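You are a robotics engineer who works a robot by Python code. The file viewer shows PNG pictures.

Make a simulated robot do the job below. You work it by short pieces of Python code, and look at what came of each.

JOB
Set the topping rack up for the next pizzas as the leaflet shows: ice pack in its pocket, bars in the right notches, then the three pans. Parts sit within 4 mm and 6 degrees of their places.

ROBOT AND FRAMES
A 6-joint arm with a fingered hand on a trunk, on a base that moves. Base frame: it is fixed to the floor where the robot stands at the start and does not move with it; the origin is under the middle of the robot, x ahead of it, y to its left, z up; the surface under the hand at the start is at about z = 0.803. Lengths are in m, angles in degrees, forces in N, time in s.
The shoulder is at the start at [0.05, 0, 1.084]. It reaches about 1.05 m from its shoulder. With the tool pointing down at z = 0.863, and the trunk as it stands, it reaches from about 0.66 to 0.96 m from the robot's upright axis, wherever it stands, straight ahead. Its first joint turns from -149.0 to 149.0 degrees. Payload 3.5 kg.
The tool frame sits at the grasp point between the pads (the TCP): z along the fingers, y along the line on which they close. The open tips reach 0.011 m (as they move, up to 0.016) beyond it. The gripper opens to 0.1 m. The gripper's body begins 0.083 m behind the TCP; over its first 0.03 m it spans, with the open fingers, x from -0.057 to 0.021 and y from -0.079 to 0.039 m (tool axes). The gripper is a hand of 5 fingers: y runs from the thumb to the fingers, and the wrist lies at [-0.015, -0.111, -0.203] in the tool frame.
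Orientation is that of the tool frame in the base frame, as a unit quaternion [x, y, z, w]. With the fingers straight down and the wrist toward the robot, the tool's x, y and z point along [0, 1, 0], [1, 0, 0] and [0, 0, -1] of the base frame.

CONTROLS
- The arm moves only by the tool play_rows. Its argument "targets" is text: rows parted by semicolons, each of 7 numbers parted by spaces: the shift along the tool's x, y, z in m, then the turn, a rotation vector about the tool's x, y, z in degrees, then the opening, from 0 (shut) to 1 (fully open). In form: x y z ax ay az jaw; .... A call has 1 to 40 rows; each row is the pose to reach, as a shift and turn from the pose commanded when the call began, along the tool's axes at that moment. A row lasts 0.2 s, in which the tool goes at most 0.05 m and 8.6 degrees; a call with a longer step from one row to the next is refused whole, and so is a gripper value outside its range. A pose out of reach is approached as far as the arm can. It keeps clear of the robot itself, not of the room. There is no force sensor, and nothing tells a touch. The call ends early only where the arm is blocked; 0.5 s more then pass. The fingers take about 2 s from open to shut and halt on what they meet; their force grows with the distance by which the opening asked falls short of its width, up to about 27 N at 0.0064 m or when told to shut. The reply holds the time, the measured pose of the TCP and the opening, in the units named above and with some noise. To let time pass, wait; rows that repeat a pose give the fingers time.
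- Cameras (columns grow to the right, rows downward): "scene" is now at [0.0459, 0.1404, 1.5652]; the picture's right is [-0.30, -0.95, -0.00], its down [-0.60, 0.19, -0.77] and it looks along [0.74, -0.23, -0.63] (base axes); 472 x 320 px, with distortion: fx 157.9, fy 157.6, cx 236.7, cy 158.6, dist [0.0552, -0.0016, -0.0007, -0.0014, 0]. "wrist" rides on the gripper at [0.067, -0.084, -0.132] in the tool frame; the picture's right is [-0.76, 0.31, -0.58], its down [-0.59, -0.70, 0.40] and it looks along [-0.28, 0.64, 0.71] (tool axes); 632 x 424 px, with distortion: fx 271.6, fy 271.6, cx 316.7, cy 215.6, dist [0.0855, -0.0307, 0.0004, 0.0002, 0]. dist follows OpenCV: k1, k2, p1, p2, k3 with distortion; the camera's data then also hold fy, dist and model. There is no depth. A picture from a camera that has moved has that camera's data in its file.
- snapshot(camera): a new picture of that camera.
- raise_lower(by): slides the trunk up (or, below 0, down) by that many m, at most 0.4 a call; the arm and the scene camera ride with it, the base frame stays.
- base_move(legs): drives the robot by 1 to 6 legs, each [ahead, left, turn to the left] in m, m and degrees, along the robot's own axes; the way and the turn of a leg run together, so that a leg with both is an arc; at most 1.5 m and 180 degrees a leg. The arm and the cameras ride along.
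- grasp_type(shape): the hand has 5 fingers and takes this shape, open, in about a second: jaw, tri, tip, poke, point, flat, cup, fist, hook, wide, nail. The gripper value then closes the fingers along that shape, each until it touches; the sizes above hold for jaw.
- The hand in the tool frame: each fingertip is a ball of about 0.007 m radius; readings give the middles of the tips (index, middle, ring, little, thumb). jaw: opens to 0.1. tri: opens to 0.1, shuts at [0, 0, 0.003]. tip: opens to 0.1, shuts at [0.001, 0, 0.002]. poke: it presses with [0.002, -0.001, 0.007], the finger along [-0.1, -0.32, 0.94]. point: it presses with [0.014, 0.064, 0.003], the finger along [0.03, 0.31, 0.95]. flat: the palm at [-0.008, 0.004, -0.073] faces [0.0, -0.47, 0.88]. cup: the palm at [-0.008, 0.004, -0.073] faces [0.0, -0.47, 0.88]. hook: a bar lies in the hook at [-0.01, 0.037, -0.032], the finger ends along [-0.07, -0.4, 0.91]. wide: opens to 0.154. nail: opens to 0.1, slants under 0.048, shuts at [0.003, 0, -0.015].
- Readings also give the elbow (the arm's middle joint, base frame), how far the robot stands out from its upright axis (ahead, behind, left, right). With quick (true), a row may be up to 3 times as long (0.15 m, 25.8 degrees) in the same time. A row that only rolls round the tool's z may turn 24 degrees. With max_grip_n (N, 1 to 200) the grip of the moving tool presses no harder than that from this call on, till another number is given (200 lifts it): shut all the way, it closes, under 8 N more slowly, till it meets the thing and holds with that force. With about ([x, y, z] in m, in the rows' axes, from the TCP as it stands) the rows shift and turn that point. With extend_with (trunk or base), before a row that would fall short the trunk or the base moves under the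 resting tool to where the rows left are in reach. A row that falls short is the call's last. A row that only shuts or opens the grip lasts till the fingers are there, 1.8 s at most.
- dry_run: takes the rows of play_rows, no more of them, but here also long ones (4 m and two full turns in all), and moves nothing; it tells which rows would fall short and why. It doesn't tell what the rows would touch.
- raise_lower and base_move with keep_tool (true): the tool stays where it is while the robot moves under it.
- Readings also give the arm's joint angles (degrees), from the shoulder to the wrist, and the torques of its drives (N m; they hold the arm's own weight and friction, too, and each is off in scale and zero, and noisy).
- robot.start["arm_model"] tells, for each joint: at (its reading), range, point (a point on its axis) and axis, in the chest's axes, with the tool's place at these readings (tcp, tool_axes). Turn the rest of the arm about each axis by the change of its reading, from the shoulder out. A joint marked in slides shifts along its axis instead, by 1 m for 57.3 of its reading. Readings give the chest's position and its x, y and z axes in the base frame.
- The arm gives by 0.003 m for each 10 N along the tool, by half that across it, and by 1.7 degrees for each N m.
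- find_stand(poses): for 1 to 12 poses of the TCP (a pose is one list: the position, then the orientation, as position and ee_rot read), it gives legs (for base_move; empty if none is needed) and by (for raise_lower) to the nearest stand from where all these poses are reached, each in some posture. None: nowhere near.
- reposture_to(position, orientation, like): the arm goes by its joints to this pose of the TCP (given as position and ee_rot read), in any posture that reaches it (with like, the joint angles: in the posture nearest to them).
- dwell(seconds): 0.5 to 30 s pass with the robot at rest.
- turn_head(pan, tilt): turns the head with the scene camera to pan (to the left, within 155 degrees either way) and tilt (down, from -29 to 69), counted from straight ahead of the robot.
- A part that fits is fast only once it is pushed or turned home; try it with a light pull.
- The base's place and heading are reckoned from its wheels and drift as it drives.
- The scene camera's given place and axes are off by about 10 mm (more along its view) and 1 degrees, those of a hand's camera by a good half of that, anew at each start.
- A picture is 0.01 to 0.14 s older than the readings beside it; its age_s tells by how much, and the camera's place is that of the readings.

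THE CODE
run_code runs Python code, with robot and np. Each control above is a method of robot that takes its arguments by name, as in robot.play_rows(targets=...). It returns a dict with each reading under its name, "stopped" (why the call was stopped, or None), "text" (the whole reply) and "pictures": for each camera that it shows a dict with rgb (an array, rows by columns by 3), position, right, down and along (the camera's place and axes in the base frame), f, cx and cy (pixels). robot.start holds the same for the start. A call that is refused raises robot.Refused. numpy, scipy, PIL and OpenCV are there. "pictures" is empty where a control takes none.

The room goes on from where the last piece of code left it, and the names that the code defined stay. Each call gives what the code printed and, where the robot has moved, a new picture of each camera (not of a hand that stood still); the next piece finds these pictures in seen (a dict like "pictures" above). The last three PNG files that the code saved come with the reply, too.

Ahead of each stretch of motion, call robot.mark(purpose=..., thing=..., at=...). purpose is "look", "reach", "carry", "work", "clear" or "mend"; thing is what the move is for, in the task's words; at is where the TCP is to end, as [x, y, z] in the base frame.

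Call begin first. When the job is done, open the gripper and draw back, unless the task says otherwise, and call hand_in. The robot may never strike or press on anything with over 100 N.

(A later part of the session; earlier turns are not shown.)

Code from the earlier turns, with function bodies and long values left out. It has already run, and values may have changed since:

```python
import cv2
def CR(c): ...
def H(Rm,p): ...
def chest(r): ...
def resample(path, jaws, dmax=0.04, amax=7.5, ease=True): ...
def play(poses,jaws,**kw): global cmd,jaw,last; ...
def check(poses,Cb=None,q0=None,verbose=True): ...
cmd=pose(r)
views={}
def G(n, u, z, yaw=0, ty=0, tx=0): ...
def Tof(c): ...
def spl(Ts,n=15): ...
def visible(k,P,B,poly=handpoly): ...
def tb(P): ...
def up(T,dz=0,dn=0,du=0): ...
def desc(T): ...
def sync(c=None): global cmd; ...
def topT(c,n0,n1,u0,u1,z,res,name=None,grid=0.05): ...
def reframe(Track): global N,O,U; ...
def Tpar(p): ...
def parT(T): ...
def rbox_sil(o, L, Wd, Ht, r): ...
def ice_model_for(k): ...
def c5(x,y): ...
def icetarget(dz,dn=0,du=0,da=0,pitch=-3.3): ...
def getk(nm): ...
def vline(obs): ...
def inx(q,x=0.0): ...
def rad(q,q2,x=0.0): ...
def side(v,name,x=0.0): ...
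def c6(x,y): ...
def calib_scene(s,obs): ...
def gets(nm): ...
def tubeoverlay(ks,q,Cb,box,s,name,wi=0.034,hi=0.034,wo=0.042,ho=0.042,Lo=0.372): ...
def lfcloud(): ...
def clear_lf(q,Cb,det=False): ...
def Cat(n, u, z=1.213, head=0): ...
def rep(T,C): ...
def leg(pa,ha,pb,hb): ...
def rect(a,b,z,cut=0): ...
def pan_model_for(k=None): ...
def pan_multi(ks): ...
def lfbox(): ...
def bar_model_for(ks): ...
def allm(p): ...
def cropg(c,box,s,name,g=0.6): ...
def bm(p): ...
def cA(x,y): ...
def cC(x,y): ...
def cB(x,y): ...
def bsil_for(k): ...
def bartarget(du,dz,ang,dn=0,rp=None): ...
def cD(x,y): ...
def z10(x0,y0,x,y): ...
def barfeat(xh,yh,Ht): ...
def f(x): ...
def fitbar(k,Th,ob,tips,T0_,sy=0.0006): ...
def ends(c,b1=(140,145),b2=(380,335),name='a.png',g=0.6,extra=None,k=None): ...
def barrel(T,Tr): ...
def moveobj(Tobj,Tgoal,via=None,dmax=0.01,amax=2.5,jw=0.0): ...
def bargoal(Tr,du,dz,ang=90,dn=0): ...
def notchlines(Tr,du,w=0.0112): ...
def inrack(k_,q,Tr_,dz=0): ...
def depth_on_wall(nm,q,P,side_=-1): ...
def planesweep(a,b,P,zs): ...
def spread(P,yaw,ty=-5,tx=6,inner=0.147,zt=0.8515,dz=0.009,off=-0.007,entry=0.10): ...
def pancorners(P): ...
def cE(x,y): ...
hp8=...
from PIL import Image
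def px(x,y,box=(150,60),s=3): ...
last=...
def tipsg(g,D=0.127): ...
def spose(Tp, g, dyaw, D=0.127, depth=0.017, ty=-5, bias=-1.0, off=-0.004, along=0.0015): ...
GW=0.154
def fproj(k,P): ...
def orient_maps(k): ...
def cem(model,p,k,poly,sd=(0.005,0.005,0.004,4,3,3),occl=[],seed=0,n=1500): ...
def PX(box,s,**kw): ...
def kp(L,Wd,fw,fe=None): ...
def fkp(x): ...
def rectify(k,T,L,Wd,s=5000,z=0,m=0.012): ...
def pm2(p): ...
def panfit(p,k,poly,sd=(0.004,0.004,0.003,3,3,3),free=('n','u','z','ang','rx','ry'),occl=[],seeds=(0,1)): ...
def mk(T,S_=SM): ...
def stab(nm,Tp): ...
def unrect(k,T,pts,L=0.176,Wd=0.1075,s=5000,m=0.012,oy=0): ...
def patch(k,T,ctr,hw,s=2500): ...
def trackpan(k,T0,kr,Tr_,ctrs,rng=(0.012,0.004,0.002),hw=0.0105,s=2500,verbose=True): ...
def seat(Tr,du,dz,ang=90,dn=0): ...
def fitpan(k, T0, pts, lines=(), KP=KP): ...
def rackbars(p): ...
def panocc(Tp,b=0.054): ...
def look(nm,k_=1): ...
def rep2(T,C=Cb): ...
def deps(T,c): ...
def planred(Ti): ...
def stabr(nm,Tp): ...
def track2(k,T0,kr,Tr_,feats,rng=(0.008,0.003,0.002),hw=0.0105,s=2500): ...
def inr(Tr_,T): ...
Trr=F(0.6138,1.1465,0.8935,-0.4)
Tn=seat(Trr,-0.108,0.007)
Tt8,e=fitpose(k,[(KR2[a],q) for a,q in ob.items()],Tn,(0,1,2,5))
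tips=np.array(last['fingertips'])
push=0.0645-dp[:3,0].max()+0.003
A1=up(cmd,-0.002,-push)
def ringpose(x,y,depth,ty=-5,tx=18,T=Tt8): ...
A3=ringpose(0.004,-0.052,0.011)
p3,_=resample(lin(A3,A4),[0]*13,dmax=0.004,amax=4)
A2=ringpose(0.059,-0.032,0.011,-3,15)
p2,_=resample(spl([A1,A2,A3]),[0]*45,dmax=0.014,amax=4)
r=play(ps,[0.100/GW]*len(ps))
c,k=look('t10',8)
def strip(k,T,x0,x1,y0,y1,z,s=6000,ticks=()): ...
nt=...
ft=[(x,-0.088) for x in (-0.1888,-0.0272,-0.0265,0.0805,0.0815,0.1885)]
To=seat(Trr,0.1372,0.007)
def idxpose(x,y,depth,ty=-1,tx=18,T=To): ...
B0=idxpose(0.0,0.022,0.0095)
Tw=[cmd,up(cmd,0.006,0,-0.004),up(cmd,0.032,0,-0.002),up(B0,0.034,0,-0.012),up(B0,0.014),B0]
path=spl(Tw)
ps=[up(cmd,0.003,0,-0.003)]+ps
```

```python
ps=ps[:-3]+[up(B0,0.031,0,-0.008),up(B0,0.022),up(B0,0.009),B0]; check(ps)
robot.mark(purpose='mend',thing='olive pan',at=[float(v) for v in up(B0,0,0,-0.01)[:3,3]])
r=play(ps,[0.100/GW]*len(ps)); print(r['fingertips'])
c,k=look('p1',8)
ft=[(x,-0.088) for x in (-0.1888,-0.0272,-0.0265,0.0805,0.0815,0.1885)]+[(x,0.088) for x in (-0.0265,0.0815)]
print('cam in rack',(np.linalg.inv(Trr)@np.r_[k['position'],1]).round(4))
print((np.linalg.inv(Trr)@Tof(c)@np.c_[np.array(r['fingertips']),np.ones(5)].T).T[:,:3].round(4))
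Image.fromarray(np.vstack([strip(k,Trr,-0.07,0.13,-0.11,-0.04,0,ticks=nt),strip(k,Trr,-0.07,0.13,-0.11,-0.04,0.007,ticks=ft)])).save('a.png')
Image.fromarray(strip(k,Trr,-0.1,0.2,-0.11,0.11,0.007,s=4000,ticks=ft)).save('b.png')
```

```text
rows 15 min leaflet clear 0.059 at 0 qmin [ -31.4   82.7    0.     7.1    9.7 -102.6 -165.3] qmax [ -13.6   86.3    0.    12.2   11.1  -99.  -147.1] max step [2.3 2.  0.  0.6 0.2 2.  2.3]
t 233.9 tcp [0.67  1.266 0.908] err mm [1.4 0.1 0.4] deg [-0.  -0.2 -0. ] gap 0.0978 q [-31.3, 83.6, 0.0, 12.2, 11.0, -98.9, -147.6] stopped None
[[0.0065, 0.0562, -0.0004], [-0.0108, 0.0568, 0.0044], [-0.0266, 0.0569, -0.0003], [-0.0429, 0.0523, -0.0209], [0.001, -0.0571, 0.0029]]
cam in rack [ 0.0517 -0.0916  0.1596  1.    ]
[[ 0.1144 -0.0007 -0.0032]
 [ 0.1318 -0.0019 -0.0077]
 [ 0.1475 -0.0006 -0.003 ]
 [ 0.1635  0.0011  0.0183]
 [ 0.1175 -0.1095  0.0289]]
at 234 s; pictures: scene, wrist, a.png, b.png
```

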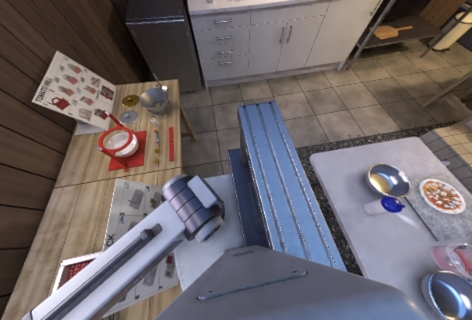

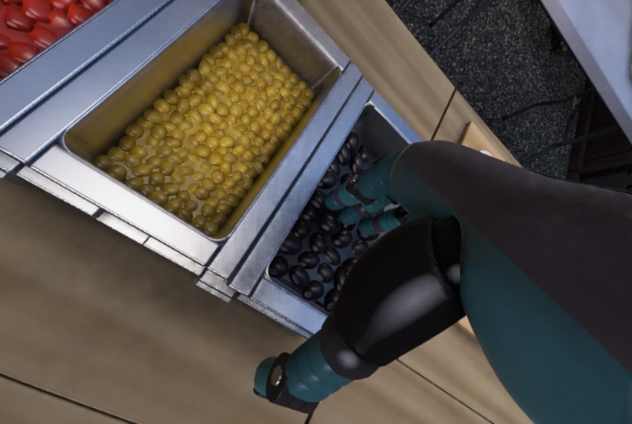

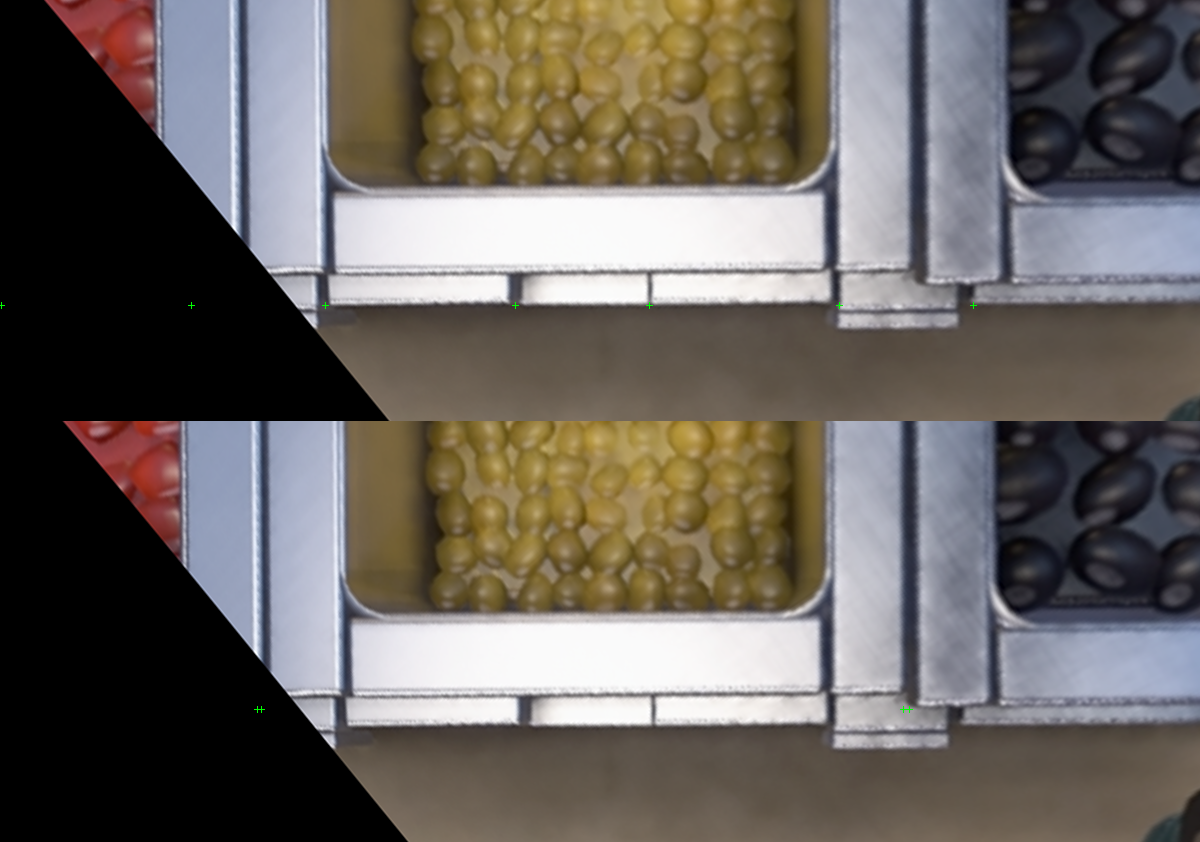

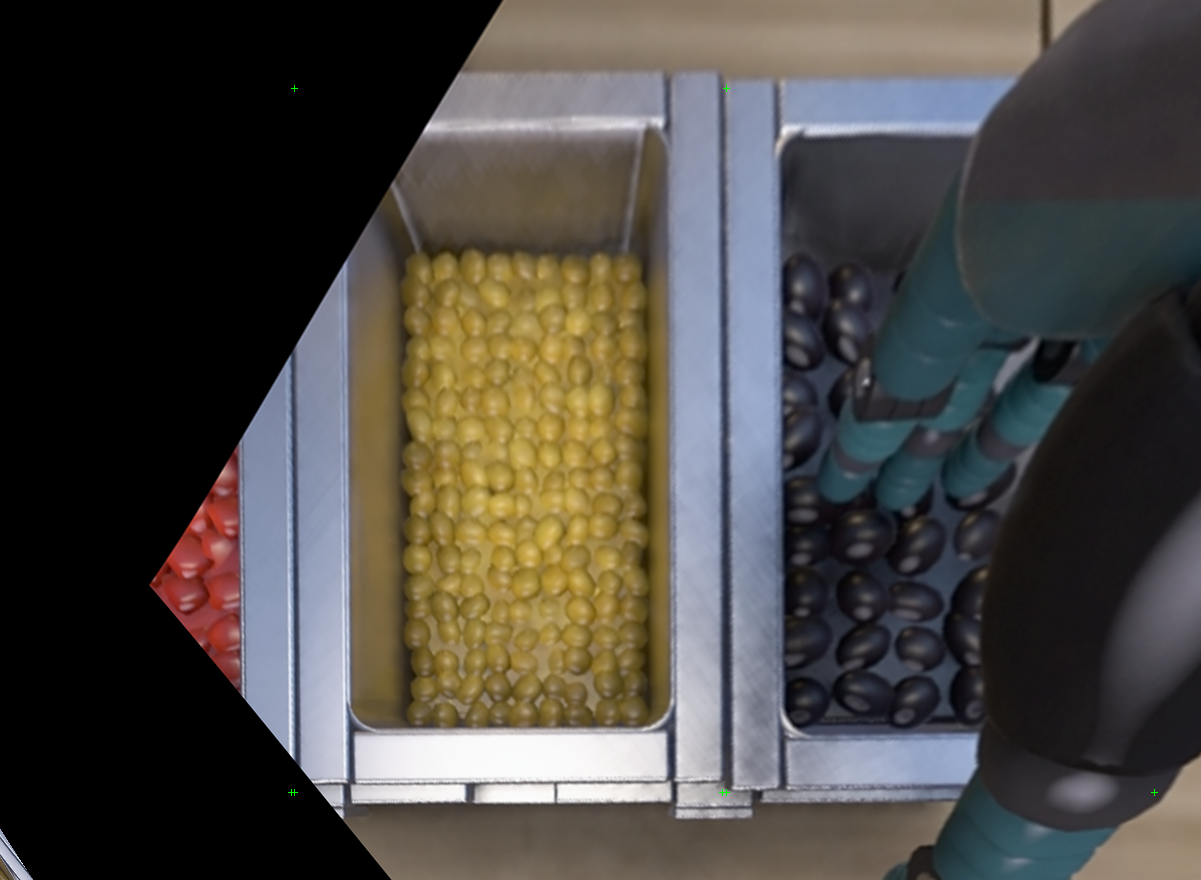

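```python
Th=Tof(c); CamT=np.linalg.inv(Th)@H(CR(k),k['position'])
def camat(T):
    Cm=T@CamT; kk=dict(k); kk['position']=Cm[:3,3]; kk['right'],kk['down'],kk['along']=Cm[:3,:3].T; return kk
Pts=np.array([(Trr@np.r_[x,y,0.007,1])[:3] for x in np.linspace(-0.192,0.192,13) for y in (-0.091,0,0.091)])
Cb=chest(last); out=[]
for n_ in (0.68,0.72,0.76):
  for u_ in (1.12,1.17,1.22,1.27):
    for z_ in (0.99,1.03):
      for yaw in (120,135,150,165,178):
        for tx in (10,20):
            T_=G(n_,u_,z_,yaw,-3,tx); v=visible(camat(T_),Pts,[],hp8).mean(); s_=rep2(T_)
            if s_[0]!='X': out.append((round(v,2),-round(np.linalg.norm(T_[:3,3]-cmd[:3,3])+abs(178-yaw)*0.002,3),n_,u_,z_,yaw,tx,s_))
out.sort(reverse=True)
for o_ in out[:12]: print(o_)
```

```text
(np.float64(0.9), np.float64(-0.283), 0.72, 1.12, 1.03, 135, 10, '0.120(s10.9,p-105,r25,w-119)')
(np.float64(0.9), np.float64(-0.297), 0.76, 1.12, 1.03, 135, 10, '0.119(s13.2,p-105,r25,w-120)')
(np.float64(0.87), np.float64(-0.307), 0.68, 1.12, 1.03, 120, 10, '0.122(s7.7,p-98,r27,w-105)')
(np.float64(0.87), np.float64(-0.313), 0.72, 1.12, 1.03, 120, 20, '0.125(s9.3,p-95,r17,w-104)')
(np.float64(0.85), np.float64(-0.22), 0.72, 1.17, 1.03, 150, 10, '0.120(s12.5,p-108,r23,w-129)')
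(np.float64(0.85), np.float64(-0.253), 0.72, 1.12, 1.03, 150, 10, '0.120(s11.7,p-110,r22,w-133)')
(np.float64(0.85), np.float64(-0.267), 0.76, 1.12, 1.03, 150, 10, '0.119(s14.0,p-110,r22,w-133)')
(np.float64(0.85), np.float64(-0.277), 0.68, 1.12, 1.03, 135, 10, '0.121(s8.7,p-104,r25,w-118)')
(np.float64(0.85), np.float64(-0.283), 0.72, 1.12, 1.03, 135, 20, '0.125(s9.8,p-100,r17,w-118)')
(np.float64(0.85), np.float64(-0.307), 0.68, 1.12, 1.03, 120, 20, '0.127(s7.1,p-95,r17,w-103)')
(np.float64(0.85), np.float64(-0.313), 0.72, 1.12, 1.03, 120, 10, '0.120(s9.9,p-98,r27,w-106)')
(np.float64(0.82), np.float64(-0.206), 0.76, 1.17, 1.03, 165, 10, '0.118(s15.4,p-113,r18,w-143)')
at 234 s; pictures: none, as the robot has not moved
```

```python
Tf=G(0.73,1.14,1.03,140,-3,12)
Tw=[cmd,up(cmd,0.04),G(0.70,1.21,1.0,160,-2,15),Tf]
path=spl(Tw); ps,_=resample(path,[0]*len(path),dmax=0.03,amax=7); check(ps)
js=[0.1/GW if tb(A[:3,3])[2]<0.96 else None for A in ps]; m=js.count(None); js=[j for j in js if j is not None]+list(np.linspace(0.1/GW,1.0,m+1)[1:])
print([tb(A[:3,3]).tolist() for A in ps[:4]],np.round(js,2))
robot.mark(purpose='clear',thing='topping rack',at=[float(v) for v in Tf[:3,3]])
r=play(ps,js)
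c,k=look('fin',8)
Image.fromarray(c['rgb']).resize((1264,848),Image.LANCZOS).save('c.png')
print('cam in rack',(np.linalg.inv(Trr)@np.r_[k['position'],1]).round(4))
Image.fromarray(strip(k,Trr,-0.22,0.22,-0.12,0.12,0.008,s=3000,ticks=[(x,y) for x in (-0.188,-0.028,-0.026,0.080,0.082,0.188) for y in (0.0875,-0.0875)])).save('b.png')
Image.fromarray(views['leaf']['rgb']).resize((views['leaf']['rgb'].shape[1]*2,views['leaf']['rgb'].shape[0]*2),Image.LANCZOS).save('a.png')
```

```text
rows 9 min leaflet clear 0.071 at 0 qmin [ -31.3   84.7    0.    11.7   11.1 -105.3 -147.4] qmax [ -15.4   93.2    0.    12.    22.8 -100.1 -122.1] max step [2.7 2.2 0.  0.1 2.2 2.1 4.8]
[[0.668, 1.266, 0.922], [0.668, 1.266, 0.949], [0.675, 1.255, 0.97], [0.686, 1.236, 0.985]] [0.65 0.65 0.7  0.75 0.8  0.85 0.9  0.95 1.  ]
t 236.3 tcp [0.731 1.139 1.031] err mm [ 0.5 -1.2  1.1] deg [-0.   0.   0.2] gap 0.15 q [-15.4, 93.3, 0.0, 11.8, 22.9, -104.8, -122.1] stopped None
cam in rack [-0.0966 -0.1112  0.2753  1.    ]
at 236 s; pictures: scene, wrist, c.png, b.png, a.png
```

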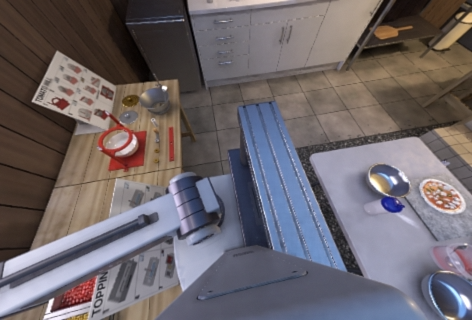

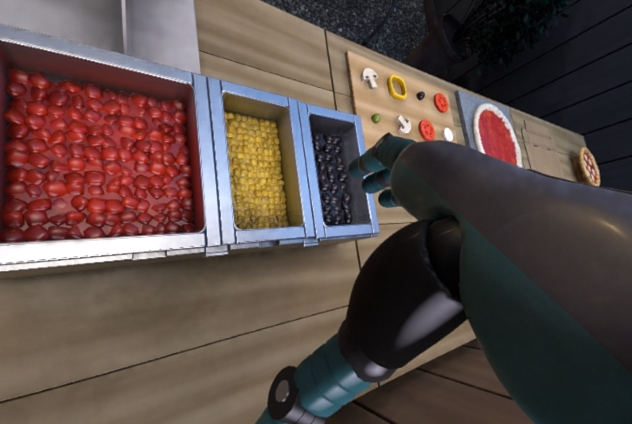

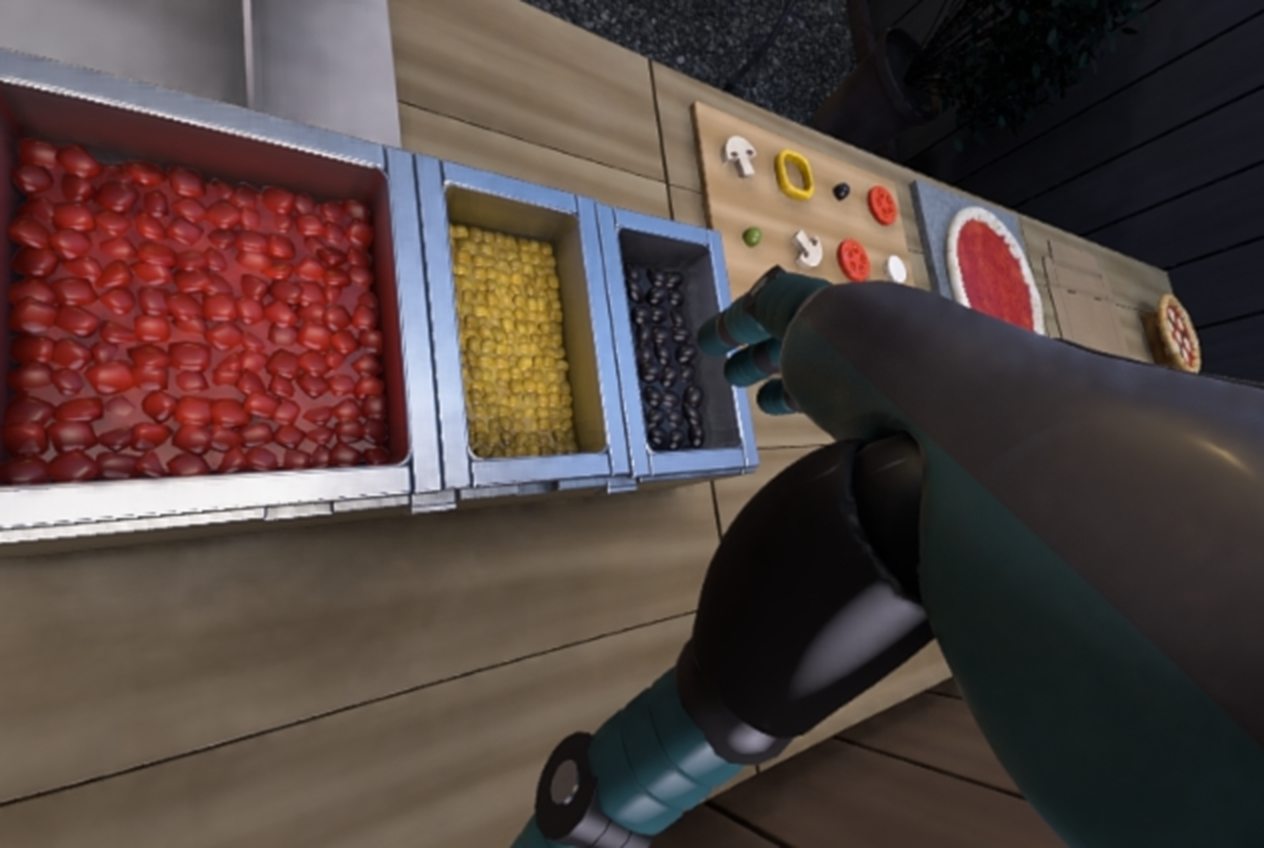

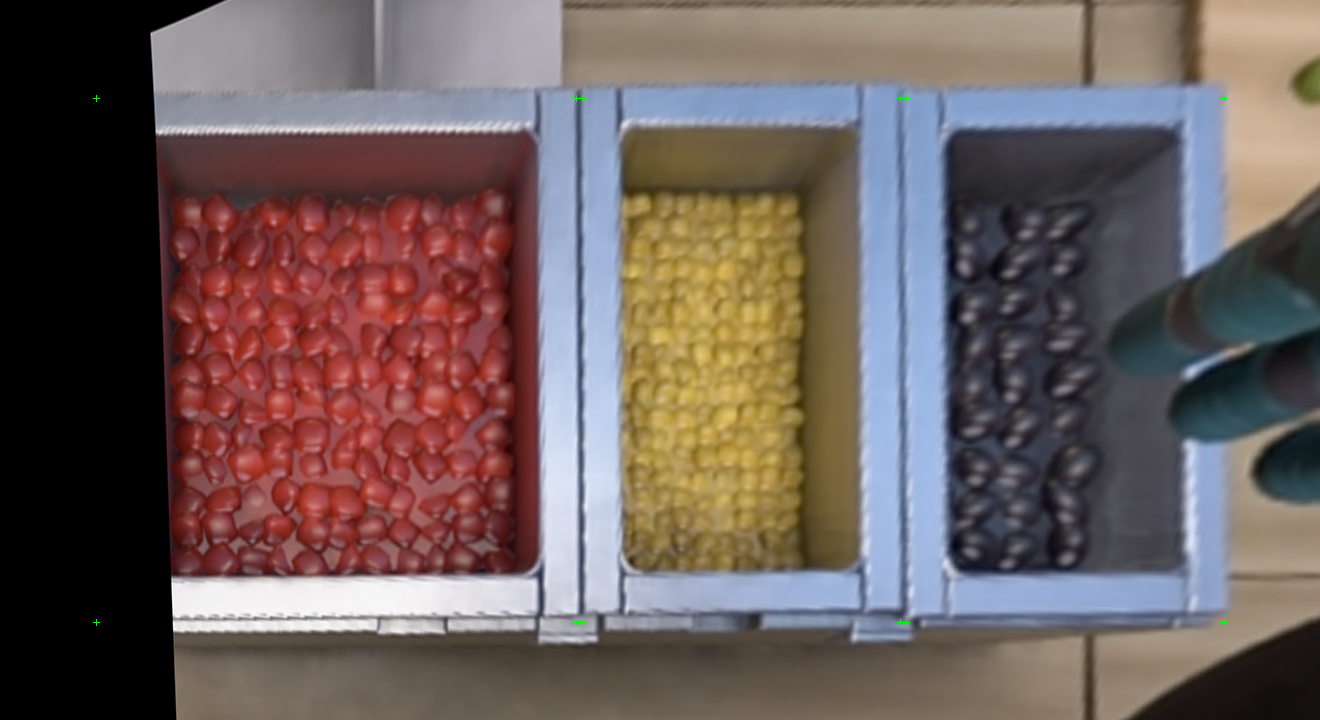

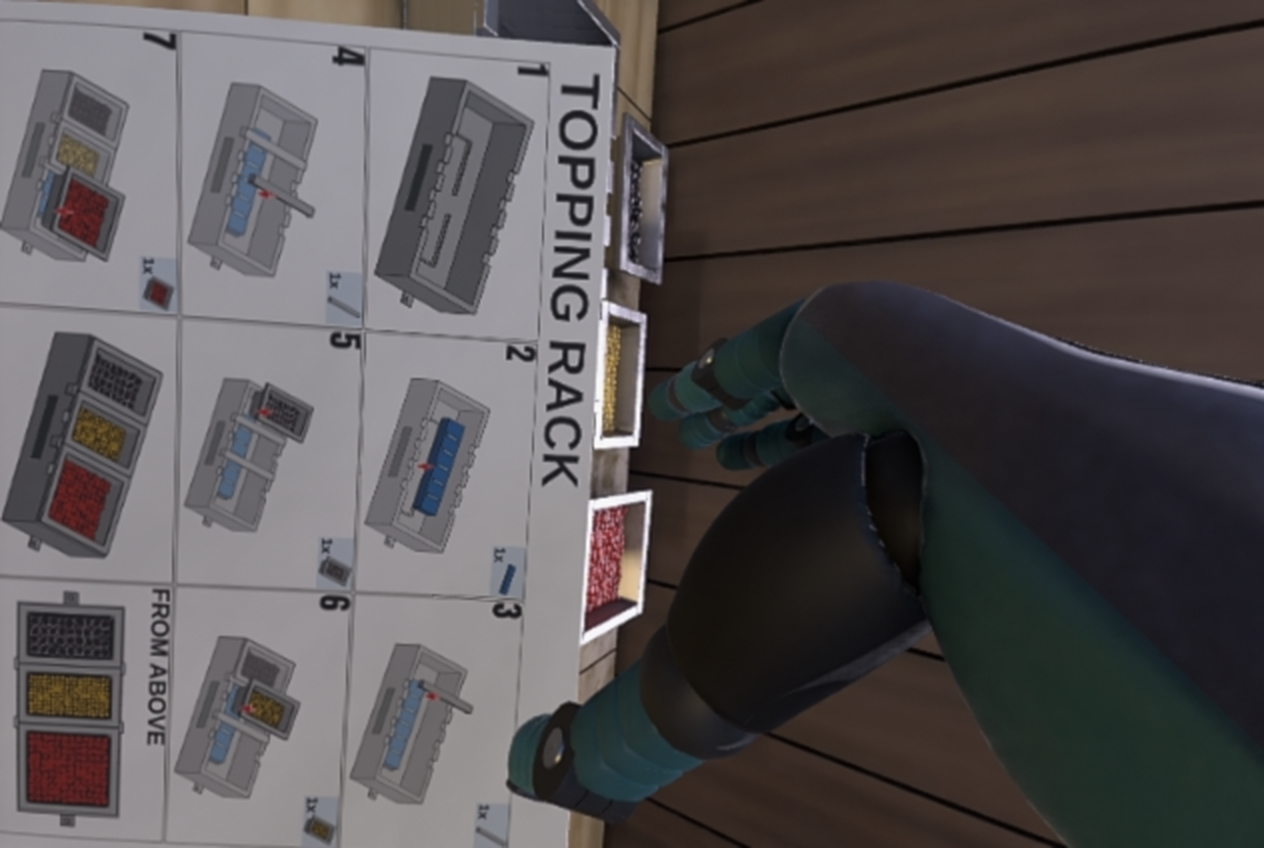

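Request:
hand_in()

```text
Handed in.
```

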